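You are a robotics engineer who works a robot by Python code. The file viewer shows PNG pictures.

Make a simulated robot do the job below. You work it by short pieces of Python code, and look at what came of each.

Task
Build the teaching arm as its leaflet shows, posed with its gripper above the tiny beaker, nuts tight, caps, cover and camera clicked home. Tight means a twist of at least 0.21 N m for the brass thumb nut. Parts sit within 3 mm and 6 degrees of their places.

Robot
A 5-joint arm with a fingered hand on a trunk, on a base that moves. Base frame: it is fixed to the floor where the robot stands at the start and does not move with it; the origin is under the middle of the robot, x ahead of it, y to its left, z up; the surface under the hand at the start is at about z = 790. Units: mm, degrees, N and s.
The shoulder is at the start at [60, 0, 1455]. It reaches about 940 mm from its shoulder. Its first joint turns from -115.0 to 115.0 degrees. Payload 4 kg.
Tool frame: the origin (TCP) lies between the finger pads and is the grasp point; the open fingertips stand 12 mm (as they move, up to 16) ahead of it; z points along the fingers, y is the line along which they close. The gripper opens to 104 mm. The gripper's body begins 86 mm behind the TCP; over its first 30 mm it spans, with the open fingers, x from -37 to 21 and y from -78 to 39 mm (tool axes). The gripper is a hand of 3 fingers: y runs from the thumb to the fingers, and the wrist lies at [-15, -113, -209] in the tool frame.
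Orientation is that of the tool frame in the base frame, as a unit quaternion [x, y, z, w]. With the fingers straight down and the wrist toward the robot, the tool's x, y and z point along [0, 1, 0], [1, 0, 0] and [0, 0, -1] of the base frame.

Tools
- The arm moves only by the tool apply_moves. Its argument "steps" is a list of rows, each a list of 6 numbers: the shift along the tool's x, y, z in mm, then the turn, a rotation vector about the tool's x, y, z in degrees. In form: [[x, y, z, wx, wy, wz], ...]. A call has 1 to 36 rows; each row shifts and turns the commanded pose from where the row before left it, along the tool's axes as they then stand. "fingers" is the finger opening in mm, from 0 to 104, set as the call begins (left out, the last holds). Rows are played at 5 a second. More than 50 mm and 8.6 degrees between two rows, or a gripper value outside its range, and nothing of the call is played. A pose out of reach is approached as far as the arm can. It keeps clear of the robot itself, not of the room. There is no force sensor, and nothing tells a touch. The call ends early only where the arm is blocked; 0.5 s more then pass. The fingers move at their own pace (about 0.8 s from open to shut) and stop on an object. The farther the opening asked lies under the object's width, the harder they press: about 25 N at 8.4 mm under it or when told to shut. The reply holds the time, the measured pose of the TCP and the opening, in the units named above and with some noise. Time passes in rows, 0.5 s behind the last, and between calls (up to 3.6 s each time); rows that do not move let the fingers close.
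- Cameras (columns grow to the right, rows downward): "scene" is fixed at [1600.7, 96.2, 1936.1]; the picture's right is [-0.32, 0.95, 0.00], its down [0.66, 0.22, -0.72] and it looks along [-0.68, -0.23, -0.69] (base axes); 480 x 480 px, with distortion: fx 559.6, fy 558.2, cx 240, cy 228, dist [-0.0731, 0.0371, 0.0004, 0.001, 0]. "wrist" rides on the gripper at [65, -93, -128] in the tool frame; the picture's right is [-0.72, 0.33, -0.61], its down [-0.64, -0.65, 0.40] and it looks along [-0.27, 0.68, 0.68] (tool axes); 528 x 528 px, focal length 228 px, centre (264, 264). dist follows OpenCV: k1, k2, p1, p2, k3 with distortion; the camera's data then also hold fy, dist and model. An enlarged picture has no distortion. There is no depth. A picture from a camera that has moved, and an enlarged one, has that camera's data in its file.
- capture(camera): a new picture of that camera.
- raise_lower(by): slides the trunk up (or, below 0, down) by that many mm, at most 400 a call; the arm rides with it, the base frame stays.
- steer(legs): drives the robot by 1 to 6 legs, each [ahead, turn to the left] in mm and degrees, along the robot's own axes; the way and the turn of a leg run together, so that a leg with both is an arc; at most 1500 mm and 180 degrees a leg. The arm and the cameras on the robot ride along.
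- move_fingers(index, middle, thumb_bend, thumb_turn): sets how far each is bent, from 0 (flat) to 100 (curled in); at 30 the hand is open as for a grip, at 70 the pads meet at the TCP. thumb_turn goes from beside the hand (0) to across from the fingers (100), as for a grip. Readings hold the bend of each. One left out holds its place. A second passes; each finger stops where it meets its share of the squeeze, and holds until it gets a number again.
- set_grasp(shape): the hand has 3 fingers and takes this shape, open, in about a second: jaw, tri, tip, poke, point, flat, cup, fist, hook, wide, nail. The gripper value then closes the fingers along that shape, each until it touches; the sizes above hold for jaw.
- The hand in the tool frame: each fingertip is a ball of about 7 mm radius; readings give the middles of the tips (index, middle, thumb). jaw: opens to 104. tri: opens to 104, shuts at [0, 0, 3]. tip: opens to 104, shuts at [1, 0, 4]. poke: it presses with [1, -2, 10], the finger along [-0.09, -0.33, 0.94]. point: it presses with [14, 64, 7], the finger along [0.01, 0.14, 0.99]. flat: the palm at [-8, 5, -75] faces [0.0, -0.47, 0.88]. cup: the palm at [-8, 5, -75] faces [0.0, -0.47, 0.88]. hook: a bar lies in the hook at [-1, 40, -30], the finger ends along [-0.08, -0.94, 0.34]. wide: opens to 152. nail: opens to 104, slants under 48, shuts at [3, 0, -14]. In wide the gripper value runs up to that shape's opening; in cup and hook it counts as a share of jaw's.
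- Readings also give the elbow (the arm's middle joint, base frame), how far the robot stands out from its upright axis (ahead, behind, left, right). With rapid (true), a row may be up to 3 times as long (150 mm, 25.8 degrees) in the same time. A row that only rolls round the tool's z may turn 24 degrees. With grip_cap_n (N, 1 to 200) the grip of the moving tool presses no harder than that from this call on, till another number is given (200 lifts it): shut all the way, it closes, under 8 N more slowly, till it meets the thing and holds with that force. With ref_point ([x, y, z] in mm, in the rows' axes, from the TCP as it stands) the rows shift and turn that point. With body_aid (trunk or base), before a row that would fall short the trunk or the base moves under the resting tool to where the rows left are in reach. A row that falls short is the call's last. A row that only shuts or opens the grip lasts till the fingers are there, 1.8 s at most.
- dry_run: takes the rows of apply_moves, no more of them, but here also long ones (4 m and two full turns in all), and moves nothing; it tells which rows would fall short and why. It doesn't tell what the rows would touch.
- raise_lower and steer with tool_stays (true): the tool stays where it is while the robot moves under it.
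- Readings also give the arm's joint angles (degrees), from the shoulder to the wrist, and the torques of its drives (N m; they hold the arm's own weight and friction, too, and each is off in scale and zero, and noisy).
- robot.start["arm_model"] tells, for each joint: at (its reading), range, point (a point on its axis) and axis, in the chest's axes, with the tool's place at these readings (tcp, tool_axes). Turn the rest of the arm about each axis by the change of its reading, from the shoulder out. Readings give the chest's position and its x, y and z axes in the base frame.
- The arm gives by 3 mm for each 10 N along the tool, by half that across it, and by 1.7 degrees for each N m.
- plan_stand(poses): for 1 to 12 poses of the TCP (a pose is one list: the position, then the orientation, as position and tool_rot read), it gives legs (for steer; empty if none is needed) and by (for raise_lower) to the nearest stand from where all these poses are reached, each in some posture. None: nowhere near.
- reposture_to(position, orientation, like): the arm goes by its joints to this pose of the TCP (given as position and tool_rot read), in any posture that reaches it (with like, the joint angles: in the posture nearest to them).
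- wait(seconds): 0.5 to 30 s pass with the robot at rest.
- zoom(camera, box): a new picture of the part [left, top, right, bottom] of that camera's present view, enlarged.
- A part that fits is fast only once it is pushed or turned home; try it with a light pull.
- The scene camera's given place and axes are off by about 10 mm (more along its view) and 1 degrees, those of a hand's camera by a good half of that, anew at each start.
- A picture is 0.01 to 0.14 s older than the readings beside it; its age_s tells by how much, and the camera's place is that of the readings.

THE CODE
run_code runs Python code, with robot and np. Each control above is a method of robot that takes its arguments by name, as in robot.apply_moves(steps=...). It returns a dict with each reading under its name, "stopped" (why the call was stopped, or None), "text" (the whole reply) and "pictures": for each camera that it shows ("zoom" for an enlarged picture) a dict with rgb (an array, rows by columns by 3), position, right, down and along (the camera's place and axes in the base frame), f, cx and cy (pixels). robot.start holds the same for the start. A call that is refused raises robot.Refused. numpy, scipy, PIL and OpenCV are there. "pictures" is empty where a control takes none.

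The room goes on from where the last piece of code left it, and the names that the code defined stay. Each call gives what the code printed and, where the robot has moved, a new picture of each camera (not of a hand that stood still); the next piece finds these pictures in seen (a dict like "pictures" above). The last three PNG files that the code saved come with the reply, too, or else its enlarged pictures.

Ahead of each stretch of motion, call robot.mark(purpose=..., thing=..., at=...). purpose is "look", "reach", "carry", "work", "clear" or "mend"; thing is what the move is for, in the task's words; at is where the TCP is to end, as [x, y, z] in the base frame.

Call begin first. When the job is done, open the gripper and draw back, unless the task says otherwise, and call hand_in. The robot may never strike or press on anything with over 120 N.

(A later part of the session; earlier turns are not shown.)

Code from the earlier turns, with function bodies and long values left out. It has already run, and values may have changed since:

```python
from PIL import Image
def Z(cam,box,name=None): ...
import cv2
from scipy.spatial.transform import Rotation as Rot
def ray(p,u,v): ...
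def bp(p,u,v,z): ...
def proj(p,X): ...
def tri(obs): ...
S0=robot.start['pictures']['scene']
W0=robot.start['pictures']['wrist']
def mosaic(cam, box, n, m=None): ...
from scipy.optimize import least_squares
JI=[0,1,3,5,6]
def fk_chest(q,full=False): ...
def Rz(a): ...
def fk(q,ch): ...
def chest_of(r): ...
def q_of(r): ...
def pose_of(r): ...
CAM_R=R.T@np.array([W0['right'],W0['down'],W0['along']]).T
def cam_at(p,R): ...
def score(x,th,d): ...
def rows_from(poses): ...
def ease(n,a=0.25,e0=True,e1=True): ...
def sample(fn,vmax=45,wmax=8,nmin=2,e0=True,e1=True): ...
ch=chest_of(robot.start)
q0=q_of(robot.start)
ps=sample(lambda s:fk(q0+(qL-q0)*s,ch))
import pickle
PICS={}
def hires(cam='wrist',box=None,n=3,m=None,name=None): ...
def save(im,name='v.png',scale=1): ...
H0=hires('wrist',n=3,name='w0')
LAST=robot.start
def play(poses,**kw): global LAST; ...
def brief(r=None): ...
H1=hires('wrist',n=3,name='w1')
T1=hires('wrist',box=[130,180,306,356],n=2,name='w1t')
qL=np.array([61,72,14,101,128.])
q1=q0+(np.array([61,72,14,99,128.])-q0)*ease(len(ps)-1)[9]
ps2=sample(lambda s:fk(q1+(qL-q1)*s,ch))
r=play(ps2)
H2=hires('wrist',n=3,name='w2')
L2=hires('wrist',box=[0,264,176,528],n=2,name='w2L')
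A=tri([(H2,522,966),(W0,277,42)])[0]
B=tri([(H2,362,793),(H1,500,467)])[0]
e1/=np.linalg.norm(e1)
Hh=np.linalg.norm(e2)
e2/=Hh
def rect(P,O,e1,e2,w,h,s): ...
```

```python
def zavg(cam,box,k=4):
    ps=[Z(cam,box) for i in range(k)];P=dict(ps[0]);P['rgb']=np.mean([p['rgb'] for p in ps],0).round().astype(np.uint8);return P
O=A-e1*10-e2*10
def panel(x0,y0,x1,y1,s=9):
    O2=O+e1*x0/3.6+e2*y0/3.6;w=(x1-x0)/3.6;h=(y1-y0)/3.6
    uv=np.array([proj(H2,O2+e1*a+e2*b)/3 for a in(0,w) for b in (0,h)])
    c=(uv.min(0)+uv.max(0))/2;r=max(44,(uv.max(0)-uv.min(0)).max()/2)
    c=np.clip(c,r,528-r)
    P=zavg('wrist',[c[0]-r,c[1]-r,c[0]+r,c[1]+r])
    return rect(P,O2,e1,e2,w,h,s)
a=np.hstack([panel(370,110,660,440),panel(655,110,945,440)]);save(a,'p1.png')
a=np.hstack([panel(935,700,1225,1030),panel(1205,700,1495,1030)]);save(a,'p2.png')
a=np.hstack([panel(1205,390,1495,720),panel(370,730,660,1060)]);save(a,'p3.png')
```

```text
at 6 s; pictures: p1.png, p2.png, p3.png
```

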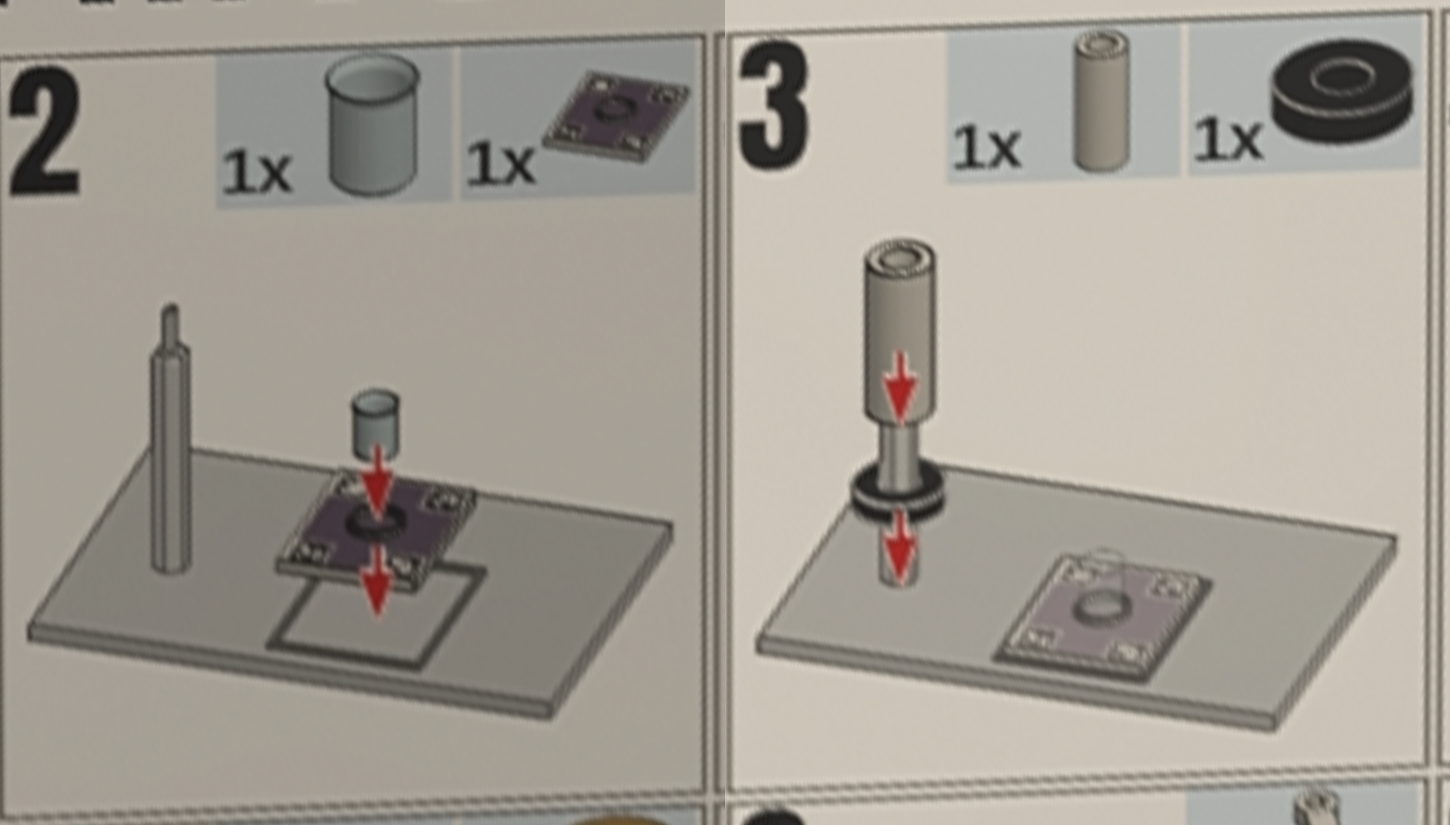

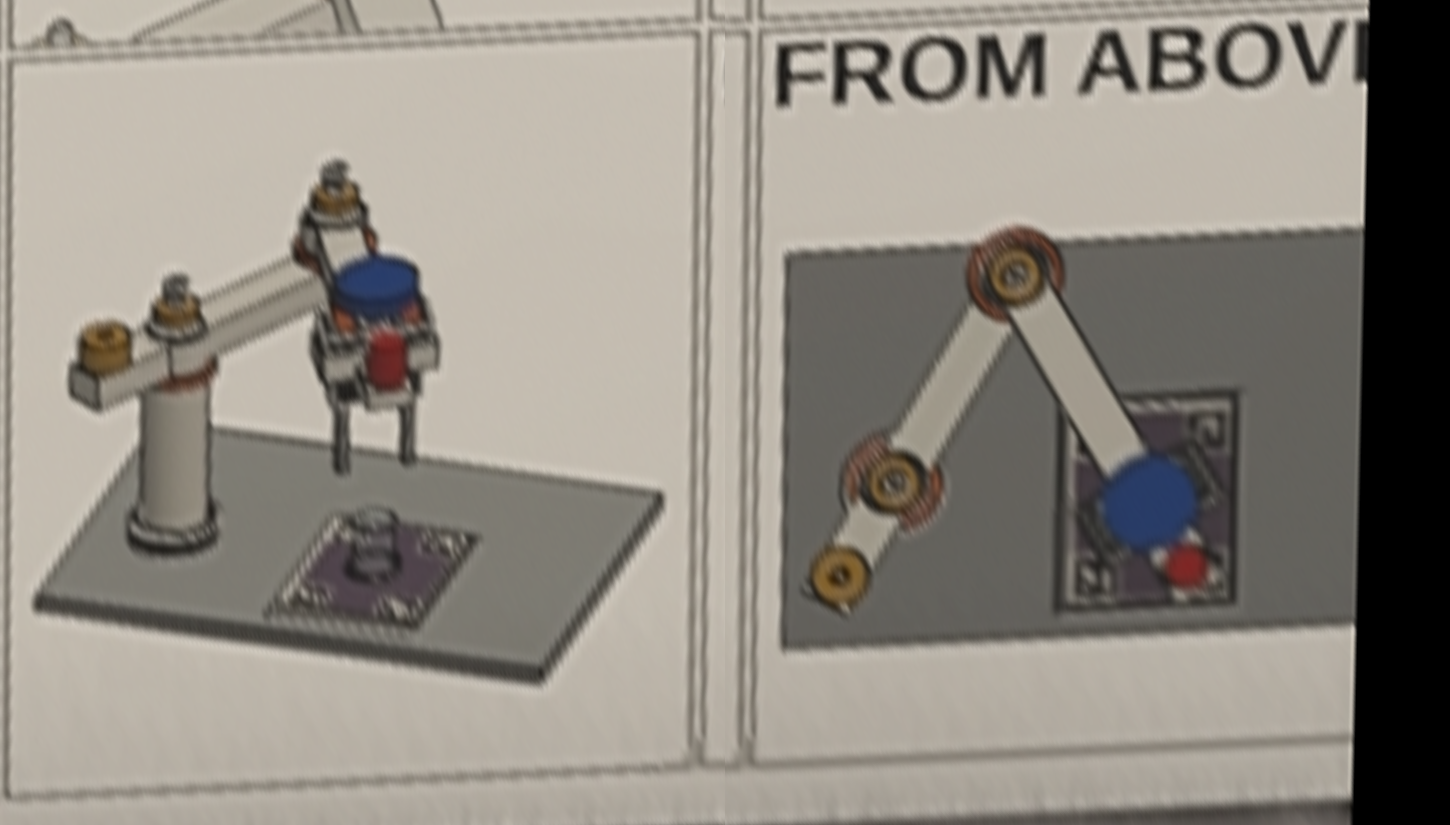

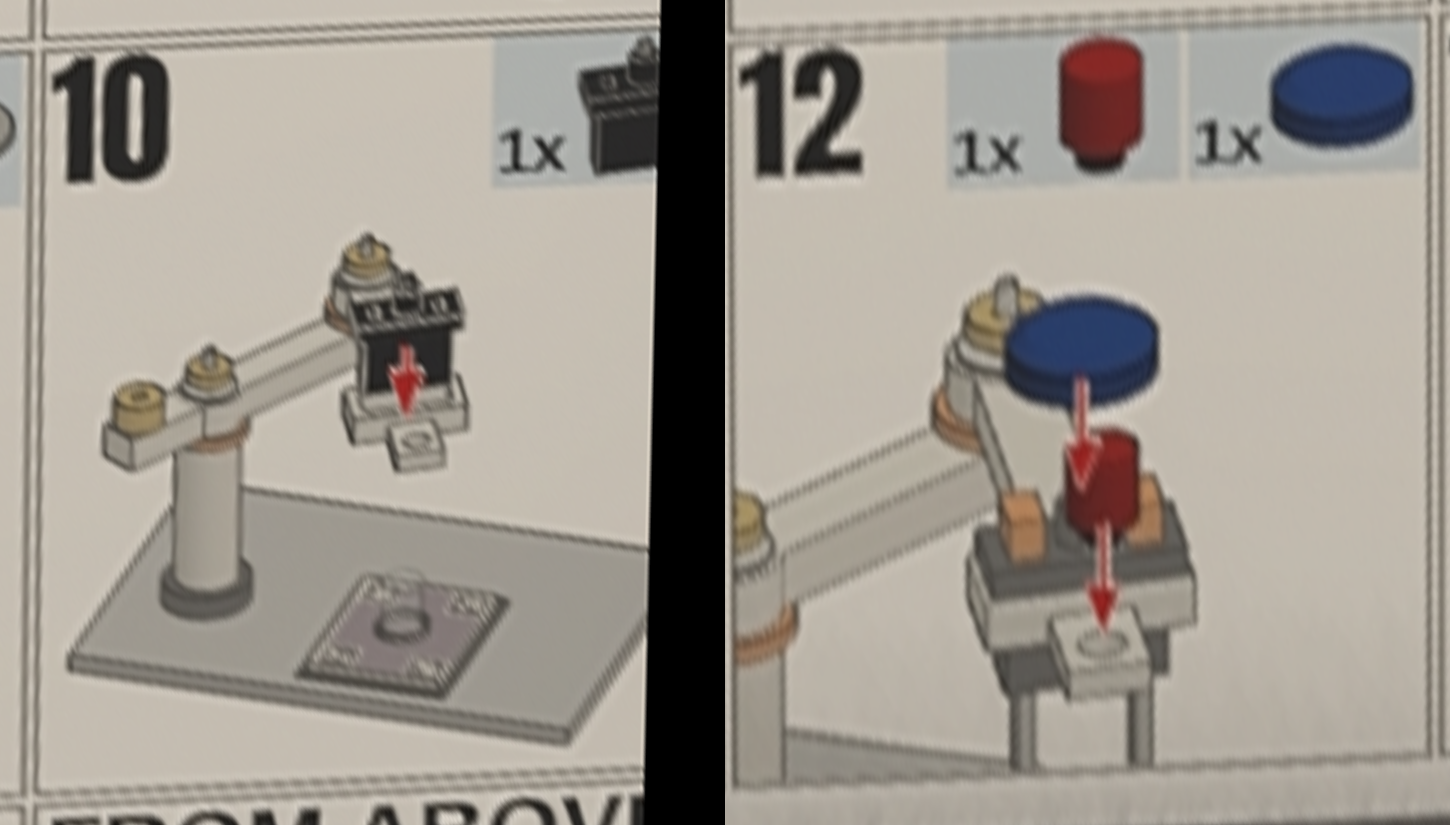

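```python
A2=hires('wrist',box=[66,352,330,528],n=3,name='w2a');save(A2,'p1.png')
B2=hires('wrist',box=[150,170,326,346],n=2,name='w2b');save(B2,'p2.png')
SH=hires('scene',box=[30,250,270,410],n=3,name='sA');save(SH,'p3.png')
```

```text
at 6 s; pictures: p1.png, p2.png, p3.png
```

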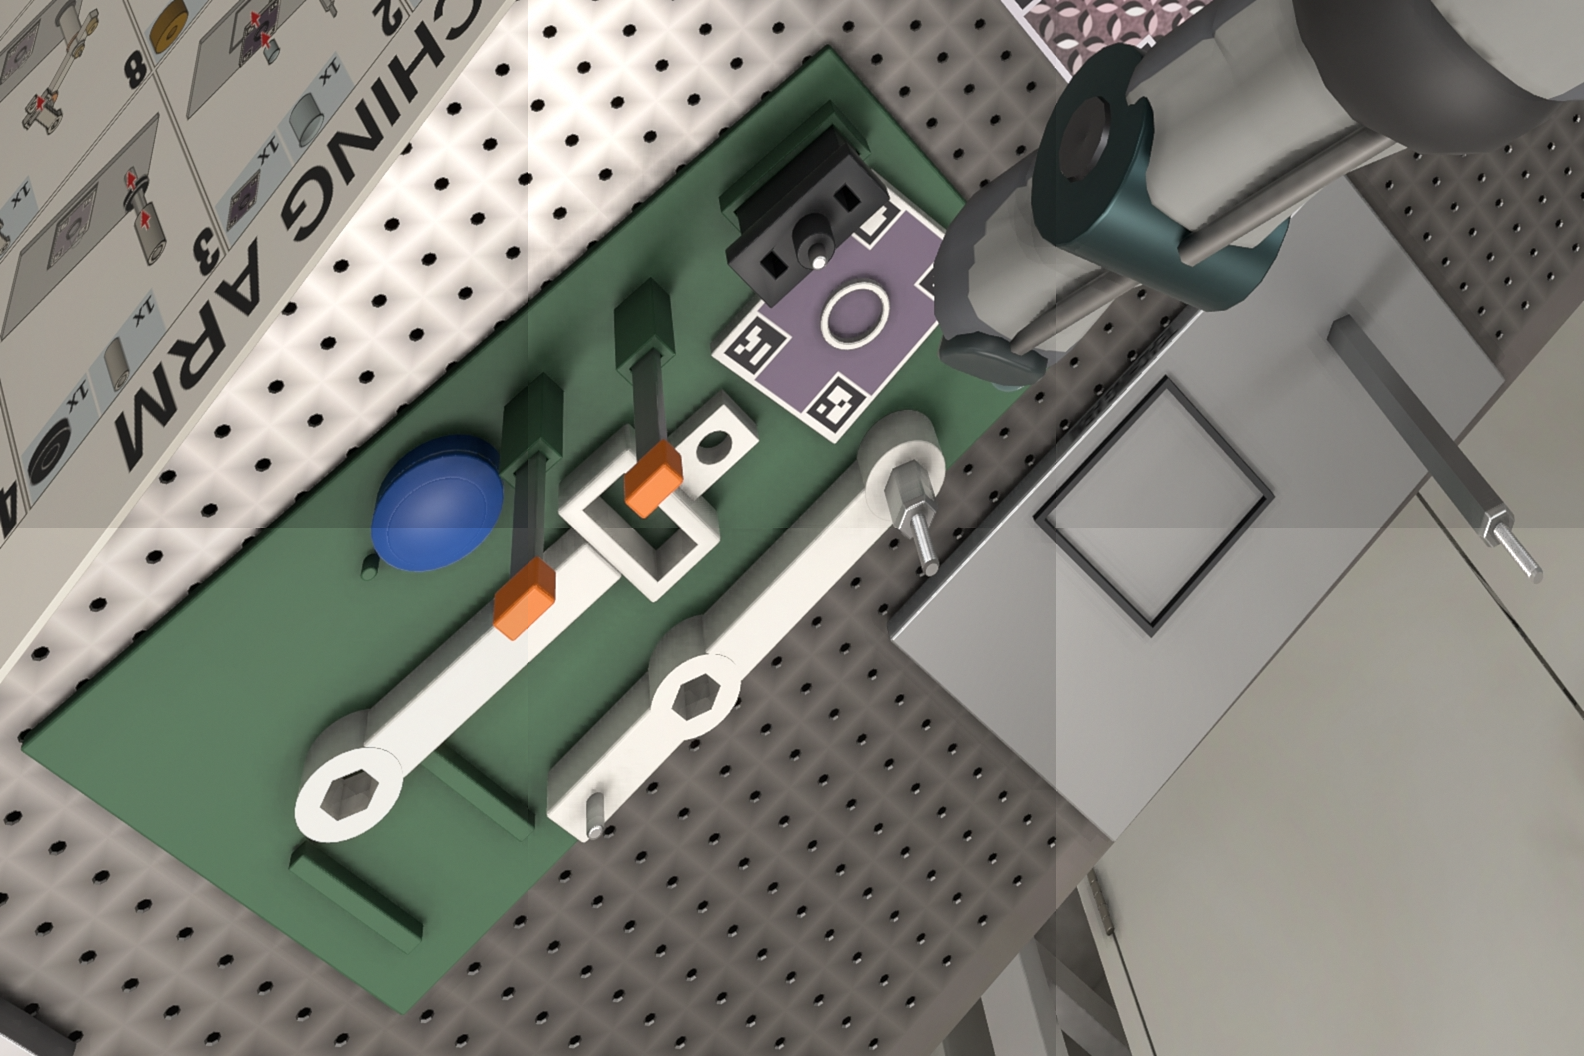

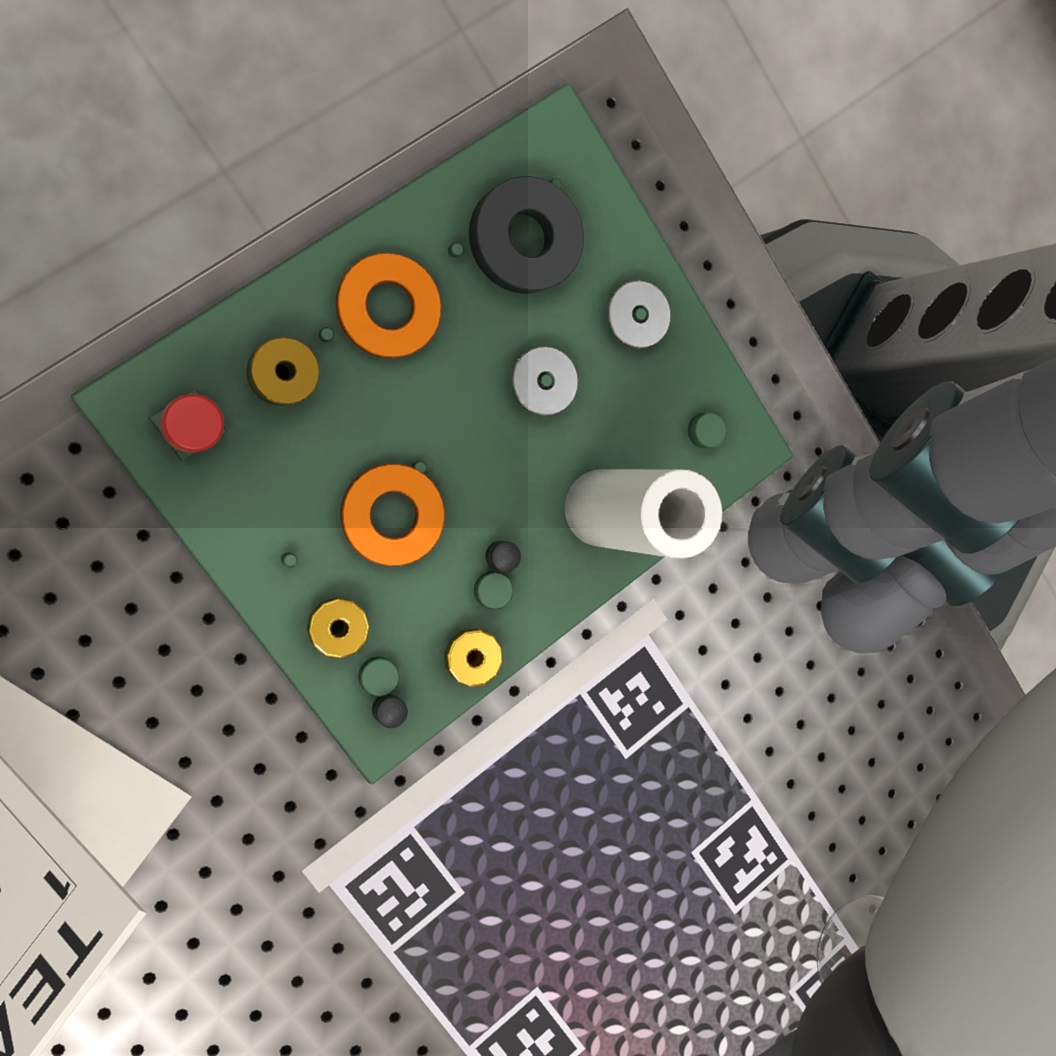

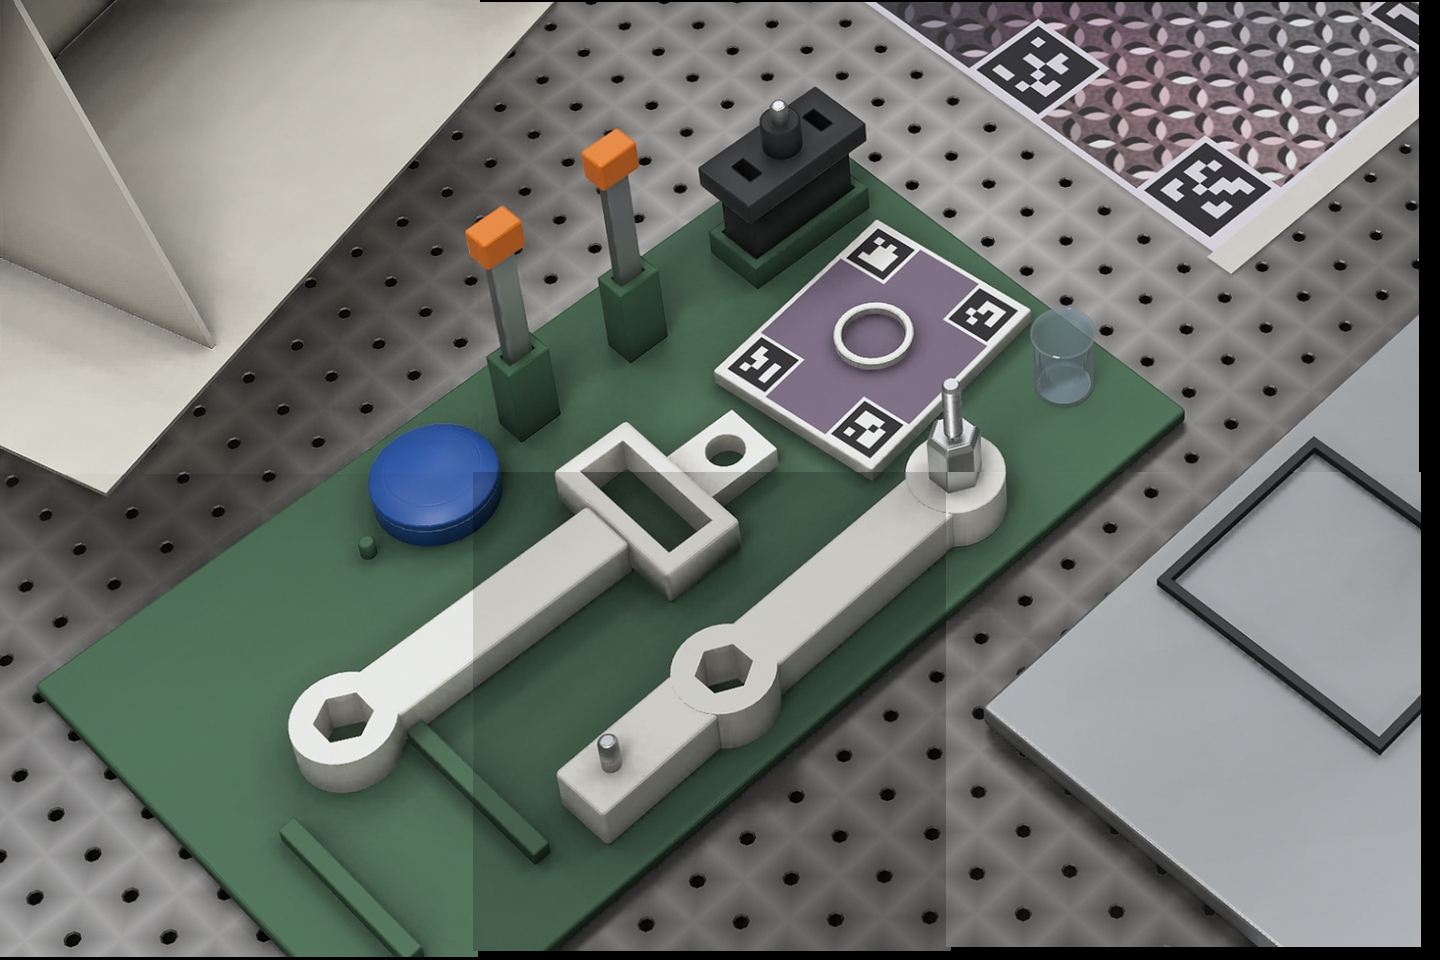

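```python
SF=hires('scene',n=3,name='sF')
def topview(P,x0,y0,x1,y1,z,s):
    # picture of the plane z: columns along +x, rows along -y
    return rect(P,np.array([x0,y1,z],float),np.array([1.,0,0]),np.array([0,-1.,0]),x1-x0,y1-y0,s)
def Hmat(P,z):
    Rc=np.array([P['right'],P['down'],P['along']]);K=np.array([[P['f'],0,P['cx']],[0,P['f'],P['cy']],[0,0,1]])
    return K@np.c_[Rc[:,0],Rc[:,1],Rc@(np.array([0,0,z])-P['position'])]
def topview(P,x0,y0,x1,y1,z,s,interp=cv2.INTER_LINEAR):
    M=Hmat(P,z)@np.array([[1/s,0,x0],[0,-1/s,y1],[0,0,1]])
    W,H=int((x1-x0)*s),int((y1-y0)*s)
    im=cv2.warpPerspective(P['rgb'],M,(W,H),flags=interp|cv2.WARP_INVERSE_MAP)
    w=M[2,0]*np.arange(W)[None,:]+M[2,1]*np.arange(H)[:,None]+M[2,2]
    im[w<=0]=0
    return im
def holes(P,box,z,s=2.):
    x0,y0,x1,y1=box
    im=topview(P,x0,y0,x1,y1,z,s);g=cv2.cvtColor(im,cv2.COLOR_RGB2GRAY)
    bg=cv2.medianBlur(g,int(8*s)*2+1).astype(float)+1
    sat=cv2.medianBlur((im.max(2)-im.min(2)).astype(np.uint8),int(8*s)*2+1)
    rel=g/bg
    n,lab,st,cen=cv2.connectedComponentsWithStats((rel<0.55).astype(np.uint8))
    out=[]
    for i in range(1,n):
        x,y,w,h,a=st[i]
        if 12*s*s<a<48*s*s and 3.5*s<w<9*s and 3.5*s<h<9*s and a>0.55*w*h and sat[int(cen[i][1]),int(cen[i][0])]<22:
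            m=(lab[y:y+h,x:x+w]==i).astype(np.uint8)
            hull=cv2.convexHull(cv2.findNonZero(m));m2=np.zeros_like(m);cv2.fillConvexPoly(m2,hull,1)
            yy,xx=np.nonzero(m2);out.append([x0+(x+xx.mean())/s,y1-(y+yy.mean())/s,np.sqrt(m2.sum()/np.pi)*2/s])
    return np.array(out),im
BOX=(80,-950,1250,280)
for nm,P in (('w0',H0),('w1',H1),('w2',H2),('s',SF)):
    h,im=holes(P,BOX,790)
    from scipy.spatial import cKDTree
    d,i=cKDTree(h[:,:2]).query(h[:,:2],2);v=h[i[:,1],:2]-h[:,:2];ok=(d[:,1]>20)&(d[:,1]<30)
    print(nm,len(h),np.median(d[ok,1]),np.median(np.degrees(np.arctan2(v[ok,1],v[ok,0]))%90)-90,np.median(h[:,2]))
    for x,y,_ in h: cv2.circle(im,(int((x-BOX[0])*2),int((BOX[3]-y)*2)),10,(255,0,0),2)
    if nm!='w0': save(im,'t'+nm+'.png',0.5)
```

```text
w0 98 25.079872407968907 -23.270895868923162 5.739763148666154
w1 108 25.085901324215595 -23.016207679997407 5.863230142835039
w2 300 25.411372940672194 -23.02725030480792 5.292567428401227
s 487 24.43955954589687 -25.05483340215244 5.292567428401227
at 6 s; pictures: tw1.png, tw2.png, ts.png
```

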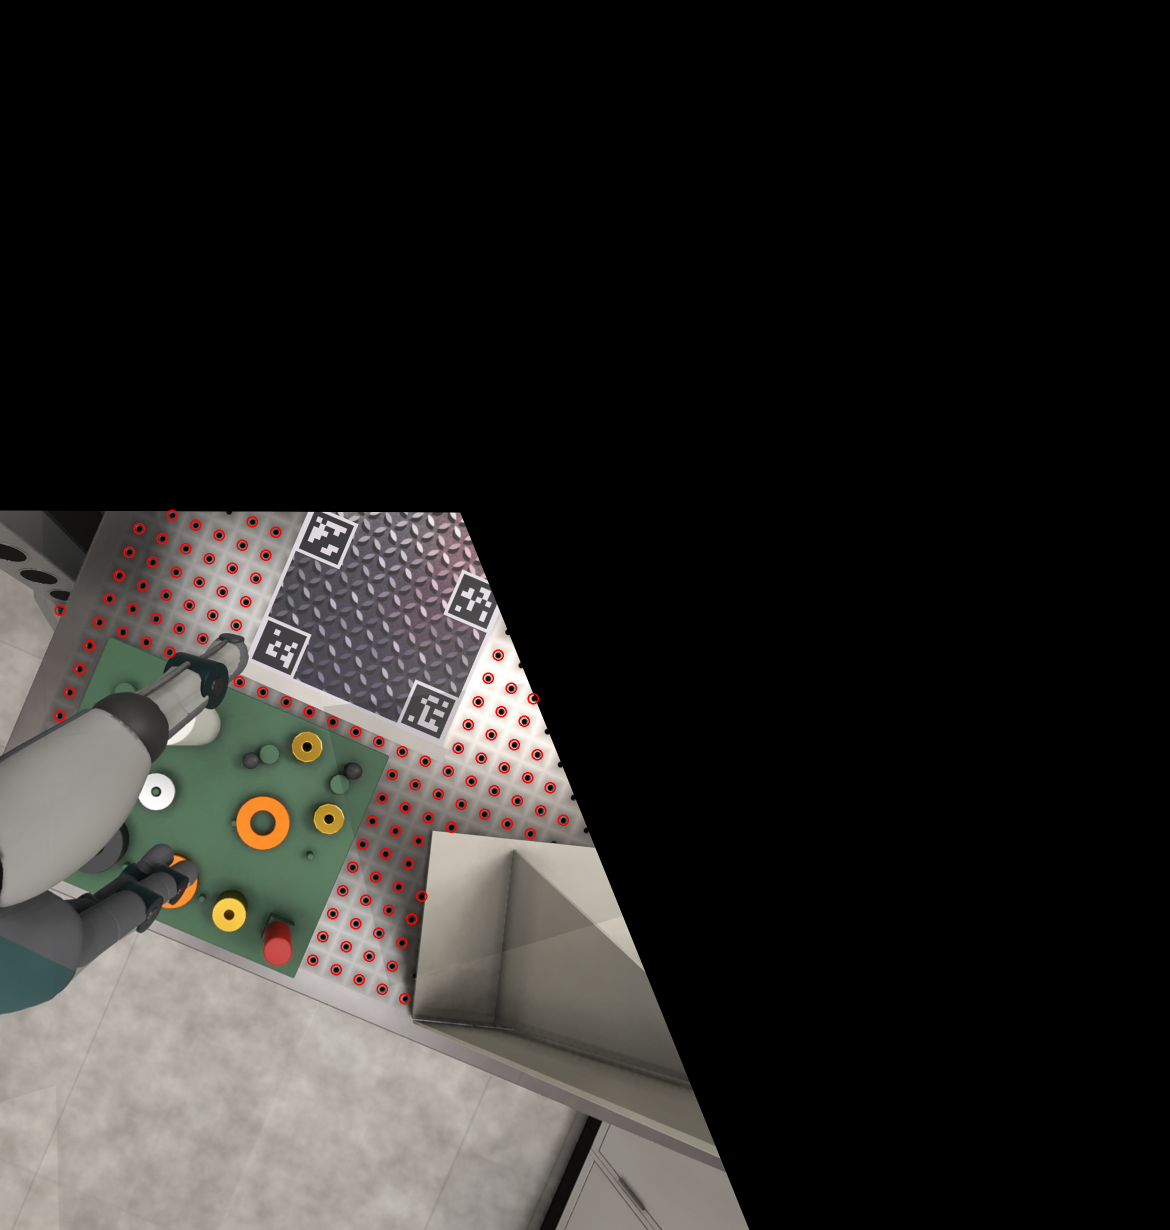

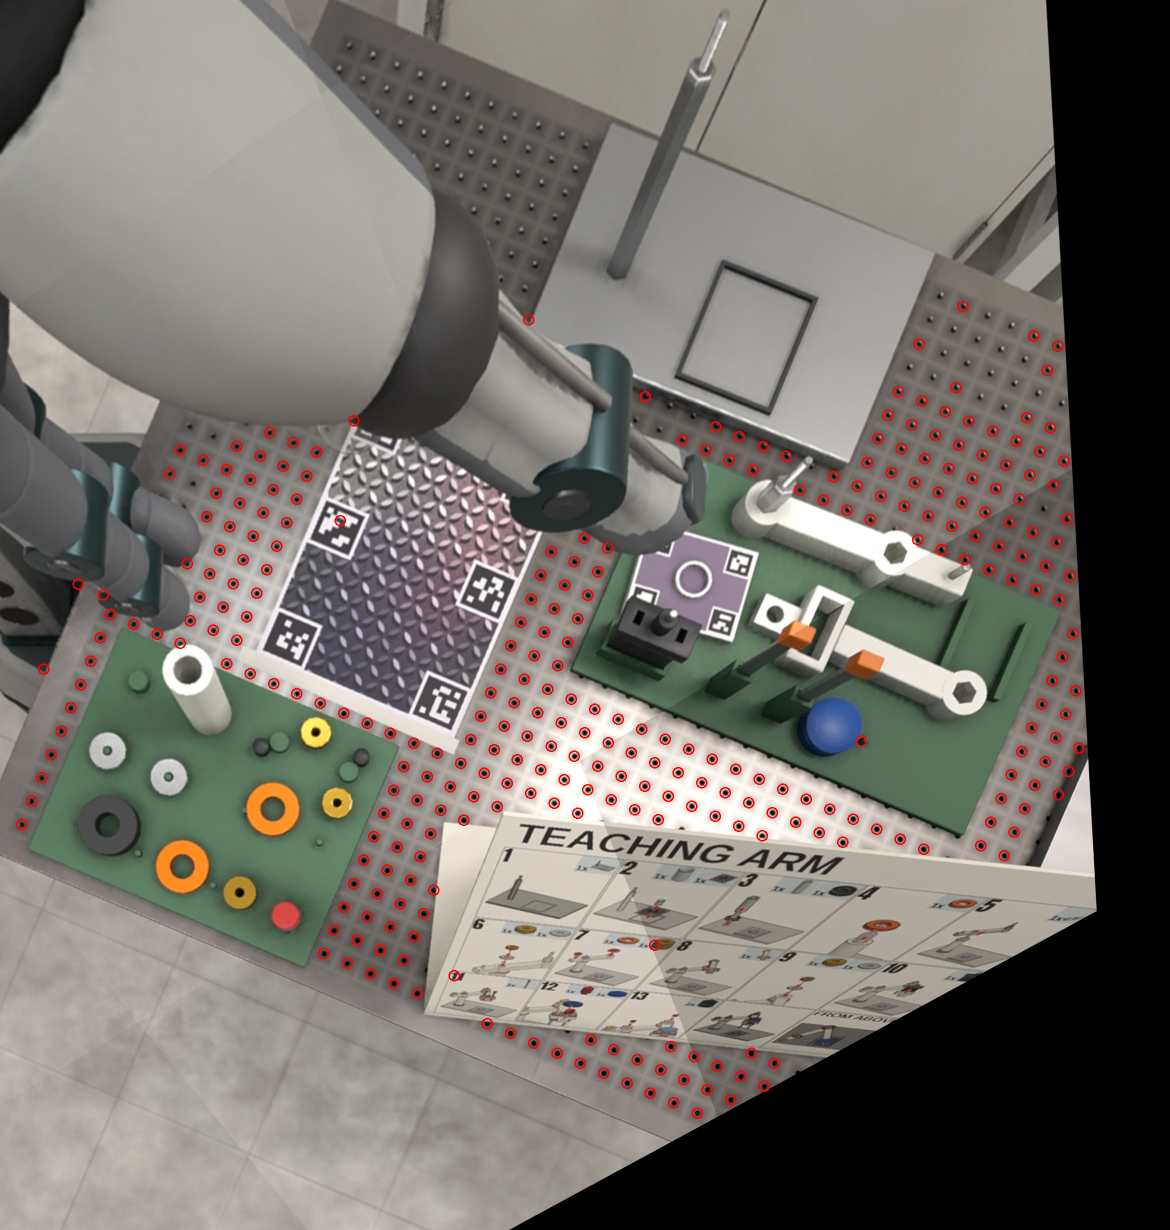

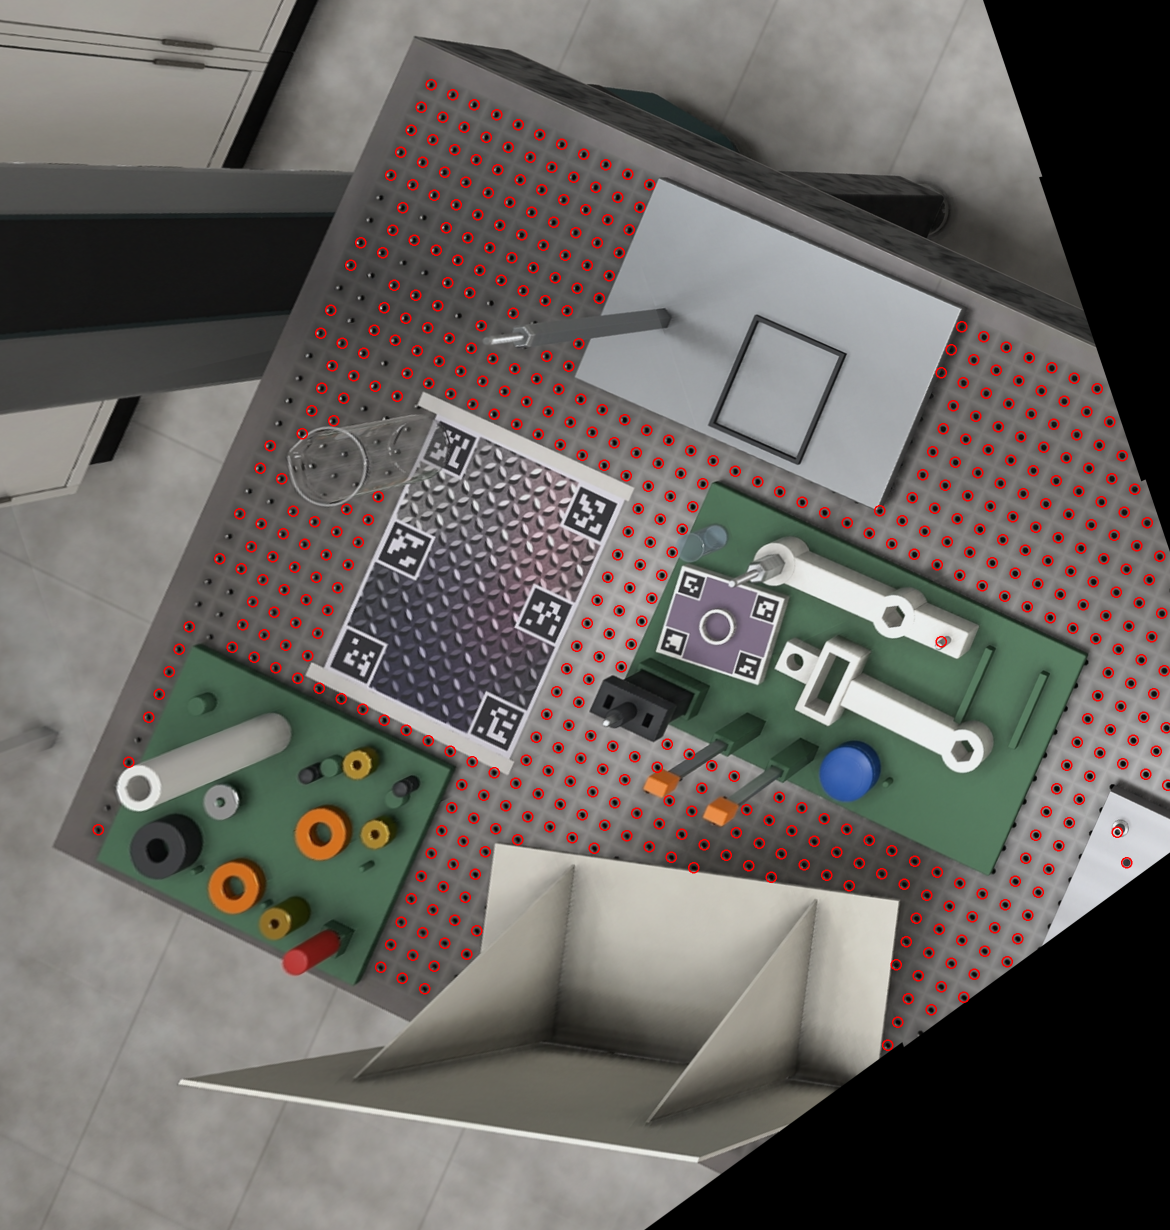

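```python
def projN(P,X):
    d=np.atleast_2d(X)-P['position'];z=d@P['along']
    return np.c_[P['cx']+P['f']*(d@P['right'])/z,P['cy']+P['f']*(d@P['down'])/z]
def index_grid(xy,seed,ij0,ang):
    i0=np.argmin(np.linalg.norm(xy-seed,axis=1));R2=Rz(ang)[:2,:2]
    g=(xy-xy[i0])@R2/25.+ij0
    dist=np.linalg.norm(xy-xy[i0],axis=1)
    for rad in (90,150,250,400,600,1500,1500):
        ij=np.round(g);ok=(np.linalg.norm(g-ij,axis=1)<(0.25 if rad<1500 else 0.06))&(dist<rad)
        if rad<200:
            M=np.linalg.lstsq(np.c_[xy[ok],np.ones(ok.sum())],ij[ok],rcond=None)[0];g=np.c_[xy,np.ones(len(xy))]@M
        else:
            Hm,_=cv2.findHomography(xy[ok],ij[ok],cv2.RANSAC,0.08);g=cv2.perspectiveTransform(xy[None],Hm)[0]
    ij=np.round(g);ok=np.linalg.norm(g-ij,axis=1)<0.05
    return ij,ok
OBS={}
for nm,P,seed,ij0,ang in (('w0',H0,None,None,-23),('w1',H1,(393,-680),(13,0),-23),('w2',H2,(404,-674),(13,0),-23),('s',SF,(461,-688),(13,0),-25)):
    h,im=holes(P,BOX,790)
    if seed is None:
        ij0=(3,12);seed=np.array([393,-680])+Rz(-23)[:2,:2]@(np.array(ij0)-[13,0])*25.05
        print(np.sort(np.linalg.norm(h[:,:2]-seed,axis=1))[:3])
    ij,ok=index_grid(h[:,:2].copy(),np.array(seed),np.array(ij0),ang)
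    uv=projN(P,np.c_[h[ok,:2],np.full(ok.sum(),790.)])
    OBS[nm]=(P,ij[ok],uv);print(nm,ok.sum(),ij[ok].min(0),ij[ok].max(0))
def adj(P,x):
    Q=dict(P);Rc=np.array([P['right'],P['down'],P['along']]).T
    Q['position']=P['position']+Rc@x[:3];Rc=Rc@Rot.from_rotvec(np.radians(x[3:6])).as_matrix()
    Q['right'],Q['down'],Q['along']=Rc.T
    return Q
def gridpts(T,ij): return np.c_[T[:2]+ij*T[4]@Rz(T[3])[:2,:2].T,np.full(len(ij),T[2])]
T0=np.array([94,-553,790,-23,25.])
for nm,(P,ij,uv) in OBS.items():
    def f(x):
        Q=adj(P,x);Q['f']=P['f']*(1+x[6]/100);return (projN(Q,gridpts(T0,ij))-uv).ravel()
    o=least_squares(f,np.zeros(7),loss='soft_l1');o2=least_squares(lambda x:f(np.r_[x,0]),np.zeros(6),loss='soft_l1')
    print(nm,np.round(o.x,2).tolist(),np.std(o.fun).round(2),np.round(o2.x,2).tolist(),np.std(o2.fun).round(2))
def f(x):
    return np.concatenate([(projN(adj(P,x[:6]),gridpts(x[6:],ij))-uv).ravel() for nm,(P,ij,uv) in OBS.items() if nm!='s'])
o=least_squares(f,np.r_[np.zeros(6),T0],loss='soft_l1');print(np.round(o.x,3).tolist(),np.std(o.fun))
```

```text
[ 1.1 24.2 24.9]
w0 96 [-0.  2.] [17. 19.]
w1 107 [ 0. -0.] [20. 15.]
w2 291 [ 0. -0.] [37. 33.]
s 484 [-0.  0.] [39. 33.]
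w0 [-0.91, 3.75, 4.75, 0.69, -0.16, 0.25, -0.11] 0.22 [-0.94, 3.9, 4.5, 0.71, -0.16, 0.26] 0.22
w1 [0.88, 1.68, 5.1, 0.36, -0.25, 0.06, -0.4] 0.38 [0.56, 1.99, 3.61, 0.42, -0.2, 0.05] 0.38
w2 [-3.05, -7.16, 6.79, 0.51, -0.05, 0.08, 0.29] 0.15 [-2.22, -6.88, 8.65, 0.54, -0.12, 0.09] 0.16
s [20.11, -11.63, 41.27, 1.36, 0.41, -1.7, -0.05] 0.13 [20.18, -11.71, 40.56, 1.36, 0.41, -1.7] 0.14
[-8.484, 1.424, 7.243, 0.725, -0.319, -0.142, 99.761, -557.72, 778.613, -22.668, 25.374] 0.610182888787167
at 6 s; pictures: none, as the robot has not moved
```

```python
np.set_printoptions(precision=2)
rs=[robot.wait(seconds=0.5) for i in range(10)]
PP=np.array([r['position'] for r in rs]);RR=Rot.from_quat([r['tool_rot'] for r in rs])
print(PP.mean(0),PP.std(0),np.degrees((RR.mean().inv()*RR).as_rotvec()).std(0))
print(np.array([q_of(r) for r in rs]).std(0),np.array([r['joint torques'] for r in rs]).std(0)[JI],np.array([r['joint torques'] for r in rs]).mean(0)[JI])
c=cam_at(PP.mean(0),RR.mean().as_matrix());print(c['position'],H2['position'])
for i in range(3):
    P=robot.capture(camera='wrist')['pictures']['wrist'];print(P['position'],P['along']*100);robot.wait(seconds=0.5)
print(fk(q_of(rs[-1]),chest_of(rs[-1]))[0])
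F=hires('wrist',box=[200,220,376,440],n=2,m=3)
im=F['rgb'].copy()
ct=dict(position=np.array([65,-93,-128.]),right=CAM_R[:,0],down=CAM_R[:,1],along=CAM_R[:,2],f=F['f'],cx=F['cx'],cy=F['cy'])
for t in rs[-1]['fingertips']:
    uv=proj(ct,t);d=(np.array(t)-ct['position'])@ct['along'];cv2.circle(im,tuple(int(v) for v in uv),int(7*F['f']/d),(255,0,0),1)
save(im[:1400])
```

```text
[ 411.29 -591.97 1346.48] [0.03 0.06 0.06] [0.02 0.03 0.01]
[0.   0.   0.03 0.   0.  ] [0.17 0.28 0.21 0.04 0.02] [ -0.14 -33.96  -5.77   0.09  -0.04]
[ 407.97 -672.66 1497.71] [ 406.9 -673.4 1496.8]
[ 406.6 -673.6 1497.7] [-14.93  38.56 -91.04]
[ 406.6 -673.6 1497.7] [-14.93  38.56 -91.04]
[ 406.6 -673.6 1497.7] [-14.93  38.56 -91.04]
[ 411.61 -592.47 1346.53]
at 12 s; pictures: scene, wrist, v.png
```

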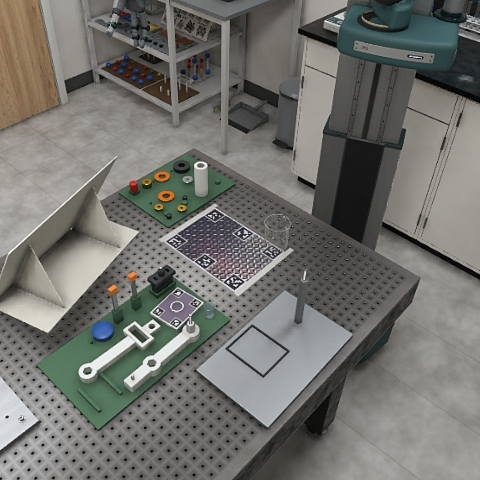

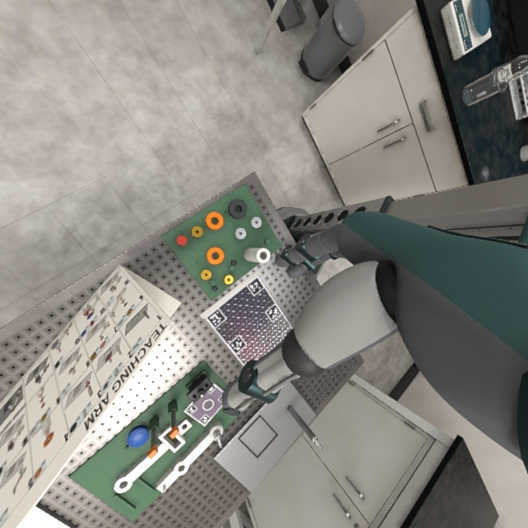

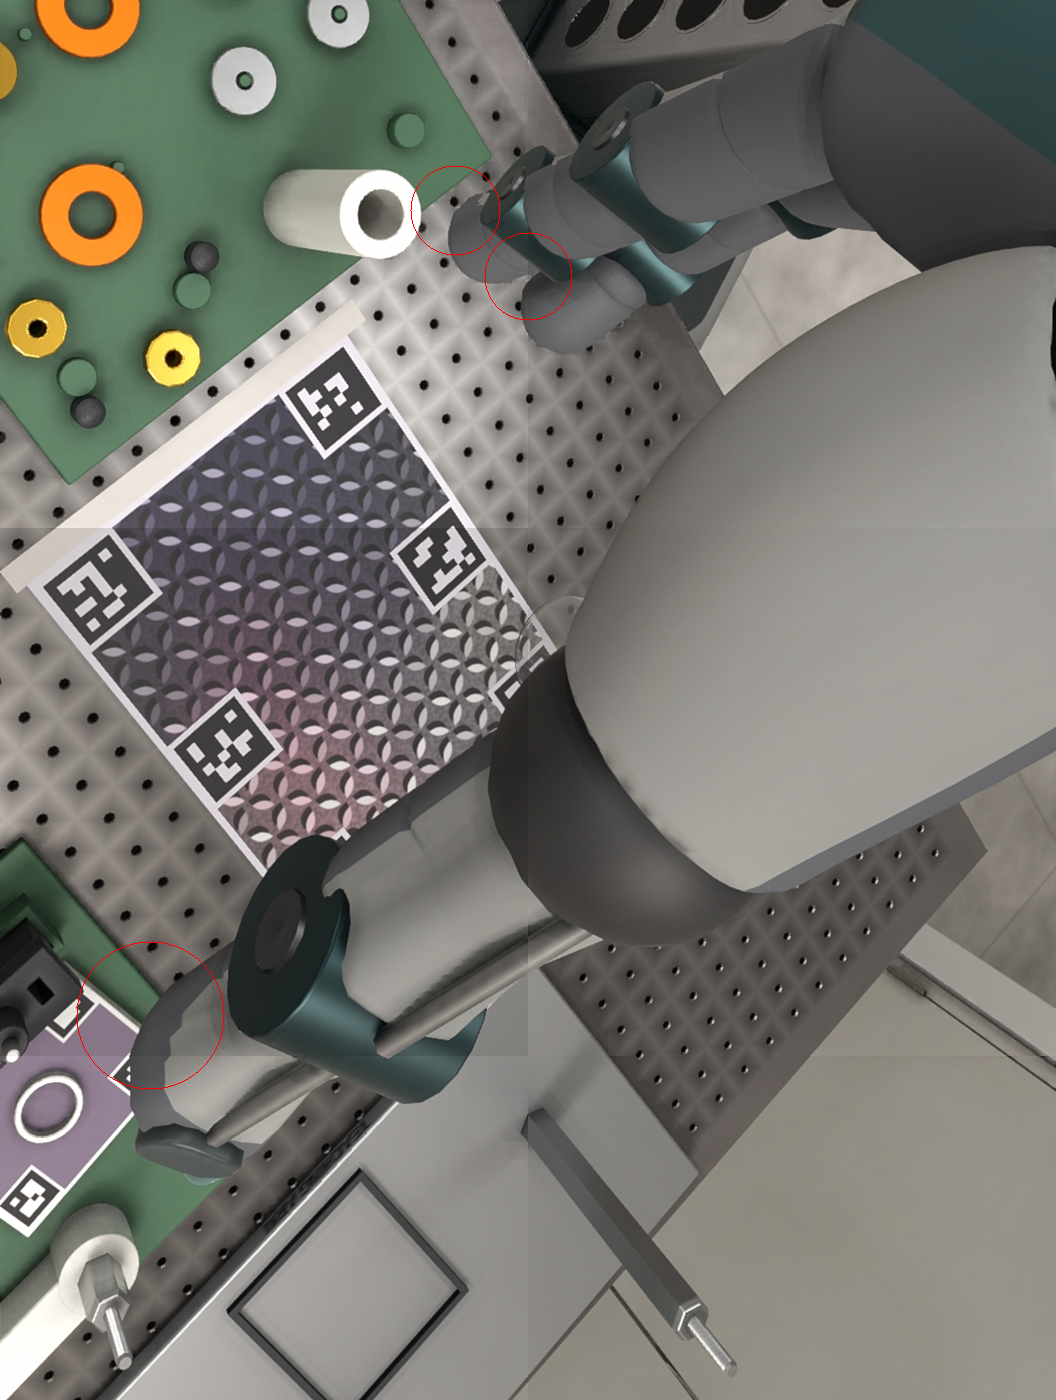

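```python
CT=dict(position=np.array([65,-93,-128.]),right=CAM_R[:,0],down=CAM_R[:,1],along=CAM_R[:,2],f=F['f'],cx=F['cx'],cy=F['cy'])
tips=np.array(rs[-1]['fingertips']);tipuv=np.array([[492,238],[566,307]])
def fitall(pitch=None,sp=0.5,sr=0.08):
    names=[n for n in OBS if n!='s']
    def f(x):
        T=x[6:11].copy()
        if pitch: T[4]=pitch
        res=[x[:3]/6,x[3:6]/0.6,[(x[10]-25.2)/1],(projN(adj(CT,x[:6]),tips[:2])-tipuv).ravel()/6]
        for k,nm in enumerate(names):
            P,ij,uv=OBS[nm];e=x[11+6*k:17+6*k]
            res+=[(projN(adj(adj(P,e),x[:6]),gridpts(T,ij))-uv).ravel()/0.6*683/P['f'],e[:3]/sp,e[3:]/sr]
        return np.concatenate(res)
    o=least_squares(f,np.r_[np.zeros(6),T0,np.zeros(6*len(names))])
    sd=np.sqrt(np.diag(np.linalg.inv(o.jac.T@o.jac)))
    print(o.x[:11],'cost',round(o.cost,1));print(' sd',sd[:11]);print(o.x[11:].reshape(-1,6))
    print(projN(adj(CT,o.x[:6]),tips))
    return o.x
x=fitall();x25=fitall(25.);x254=fitall(25.4)
```

```text
[  -5.45   -2.59   -0.55    0.4    -0.09    0.46   97.79 -553.68  789.21  -23.39   25.3 ] cost 80.8
 sd [0.57 0.59 1.26 0.07 0.05 0.1  0.57 0.48 1.05 0.11 0.05]
[[ 0.28 -0.24  0.18  0.07  0.09  0.06]
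 [-0.16  0.77  0.1  -0.08 -0.03 -0.04]
 [-0.16 -0.19 -0.3  -0.02 -0.06 -0.01]]
[[ 492.73  236.07]
 [ 565.44  300.97]
 [ 217.24 1053.35]]
[  -5.39   -3.49    4.85    0.36   -0.07    0.5    99.82 -553.72  790.46  -23.44   25.2 ] cost 100.7
 sd [0.56 0.57 0.91 0.07 0.05 0.1  0.46 0.48 1.01 0.11 1.  ]
[[ 0.56 -0.8   0.48  0.09  0.1   0.06]
 [ 0.34  1.24 -1.79 -0.08 -0.05 -0.04]
 [-1.2  -0.56  1.36  0.01 -0.08 -0.01]]
[[ 494.71  240.2 ]
 [ 569.27  306.58]
 [ 209.43 1096.61]]
[  -5.46   -2.28   -2.38    0.41   -0.1     0.45   97.1  -553.67  788.79  -23.38   25.2 ] cost 83.0
 sd [0.58 0.58 0.93 0.07 0.05 0.1  0.47 0.48 1.04 0.11 1.  ]
[[ 0.18 -0.05  0.08  0.06  0.08  0.06]
 [-0.33  0.61  0.74 -0.07 -0.03 -0.04]
 [ 0.19 -0.08 -0.85 -0.02 -0.05 -0.02]]
[[ 492.03  234.69]
 [ 564.13  299.1 ]
 [ 219.65 1039.45]]
at 12 s; pictures: none, as the robot has not moved
```

```python
HE=x[:6].copy();TG=x[6:11].copy()
def setpose(P,Q):
    P=dict(P)
    for k in('position','right','down','along'):P[k]=np.array(Q[k],float)
    return P
POSE={}
for nm,(P,ij,uv) in OBS.items():
    o=least_squares(lambda x:(projN(adj(P,x),gridpts(TG,ij))-uv).ravel(),np.zeros(6),loss='soft_l1');POSE[nm]=adj(P,o.x);print(nm,o.x,np.std(o.fun))
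def SZ(box,k=1):
    P=zavg('scene',box,k);return setpose(P,POSE['s'])
RT=Rz(TG[3]);OT=np.array([TG[0],TG[1],0])
def toT(X): return (np.array(X)-OT)@RT
def toB(U): return OT+np.array(U)@RT.T
A2c=setpose(A2,POSE['w2']);B2c=setpose(B2,POSE['w2']);H2c=setpose(H2,POSE['w2']);H1c=setpose(H1,POSE['w1']);H0c=setpose(H0,POSE['w0']);T1c=setpose(T1,POSE['w1']);SHc=setpose(SH,POSE['s']);SFc=setpose(SF,POSE['s'])
SB=setpose(hires('scene',box=[110,140,270,220],n=2,name='sB'),POSE['s'])
SB=setpose(hires('scene',box=[100,135,260,295],n=2,name='sB'),POSE['s'])
SC=setpose(hires('scene',box=[190,255,350,415],n=2,name='sC'),POSE['s'])
save(SB,'p1.png',1.5);save(SC,'p2.png',1.5);save(T1c,'p3.png',1.3)
def T3(name,*obs):
    X,e=tri(obs);print(name,toT(X),e);return toT(X)
T3('elbow stud top',(A2c,931,569),(SHc,950,384))
T3('cw pin top',(A2c,594,833),(SHc,608,740))
T3('L1 hex top',(A2c,696,697),(SHc,724,668))
T3('L2 hex top',(A2c,348,794),(SHc,343,717))
T3('L2 cam hole',(A2c,714,447),(SHc,725,450))
T3('servo stud',(A2c,819,263),(SHc,778,105))
T3('finger a',(A2c,653,490),(SHc,610,148))
T3('finger b',(A2c,524,611),(SHc,495,227))
T3('ring',(A2c,856,316),(SHc,874,332))
T3('plate c1',(A2c,712,355),(SHc,715,371));T3('plate c2',(A2c,835,442),(SHc,872,469))
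T3('tray c',(A2c,402,1014),(SFc,*proj(SFc,bp(setpose(S0,POSE['s']),99,430,795))))
T3('tray c',(A2c,22,747),(SHc,38,686))
T3('frame c',(A2c,1035,518),(SHc,1158,579));T3('frame c',(A2c,1152,636),(SHc,1381,750));T3('frame c',(A2c,1167,376),(SHc,1315,437))
T3('base c',(A2c,892,638),(SHc,986,708))
```

```text
w0 [-5.23 -2.78 -0.37  0.47  0.    0.52] 0.22360955119749484
w1 [-5.78 -1.72 -0.52  0.34 -0.1   0.42] 0.37903977612842427
w2 [-5.65 -2.8  -0.86  0.38 -0.14  0.45] 0.15686363034846354
s [ 9.1  -4.6  14.79  1.35  0.7  -1.44] 0.1354348412341093
elbow stud top [547.07 557.34 879.45] [0.07, 0.07]
cw pin top [734.11 561.88 837.5 ] [0.51, 0.51]
L1 hex top [676.31 560.76 821.9 ] [0.15, 0.15]
L2 hex top [791.2  467.73 817.46] [0.34, 0.34]
L2 cam hole [599.96 471.9  809.4 ] [0.04, 0.04]
servo stud [492.03 391.01 880.1 ] [0.12, 0.12]
finger a [581.5  391.   921.99] [0.66, 0.66]
finger b [641.1  391.18 921.68] [0.51, 0.51]
ring [513.97 471.54 811.57] [0.09, 0.09]
plate c1 [573.47 434.39 806.26] [0.03, 0.03]
plate c2 [562.33 522.1  805.98] [0.11, 0.11]
tray c [859.46 592.48 795.69] [1.36, 1.36]
tray c [859.49 354.31 795.93] [0.12, 0.12]
frame c [519.71 648.77 806.8 ] [0.08, 0.08]
frame c [517.9  768.39 807.31] [0.23, 0.23]
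frame c [420.82 647.04 806.61] [0.38, 0.38]
base c [609.35 639.43 802.43] [0.06, 0.06]
at 12 s; pictures: p1.png, p2.png, p3.png
```

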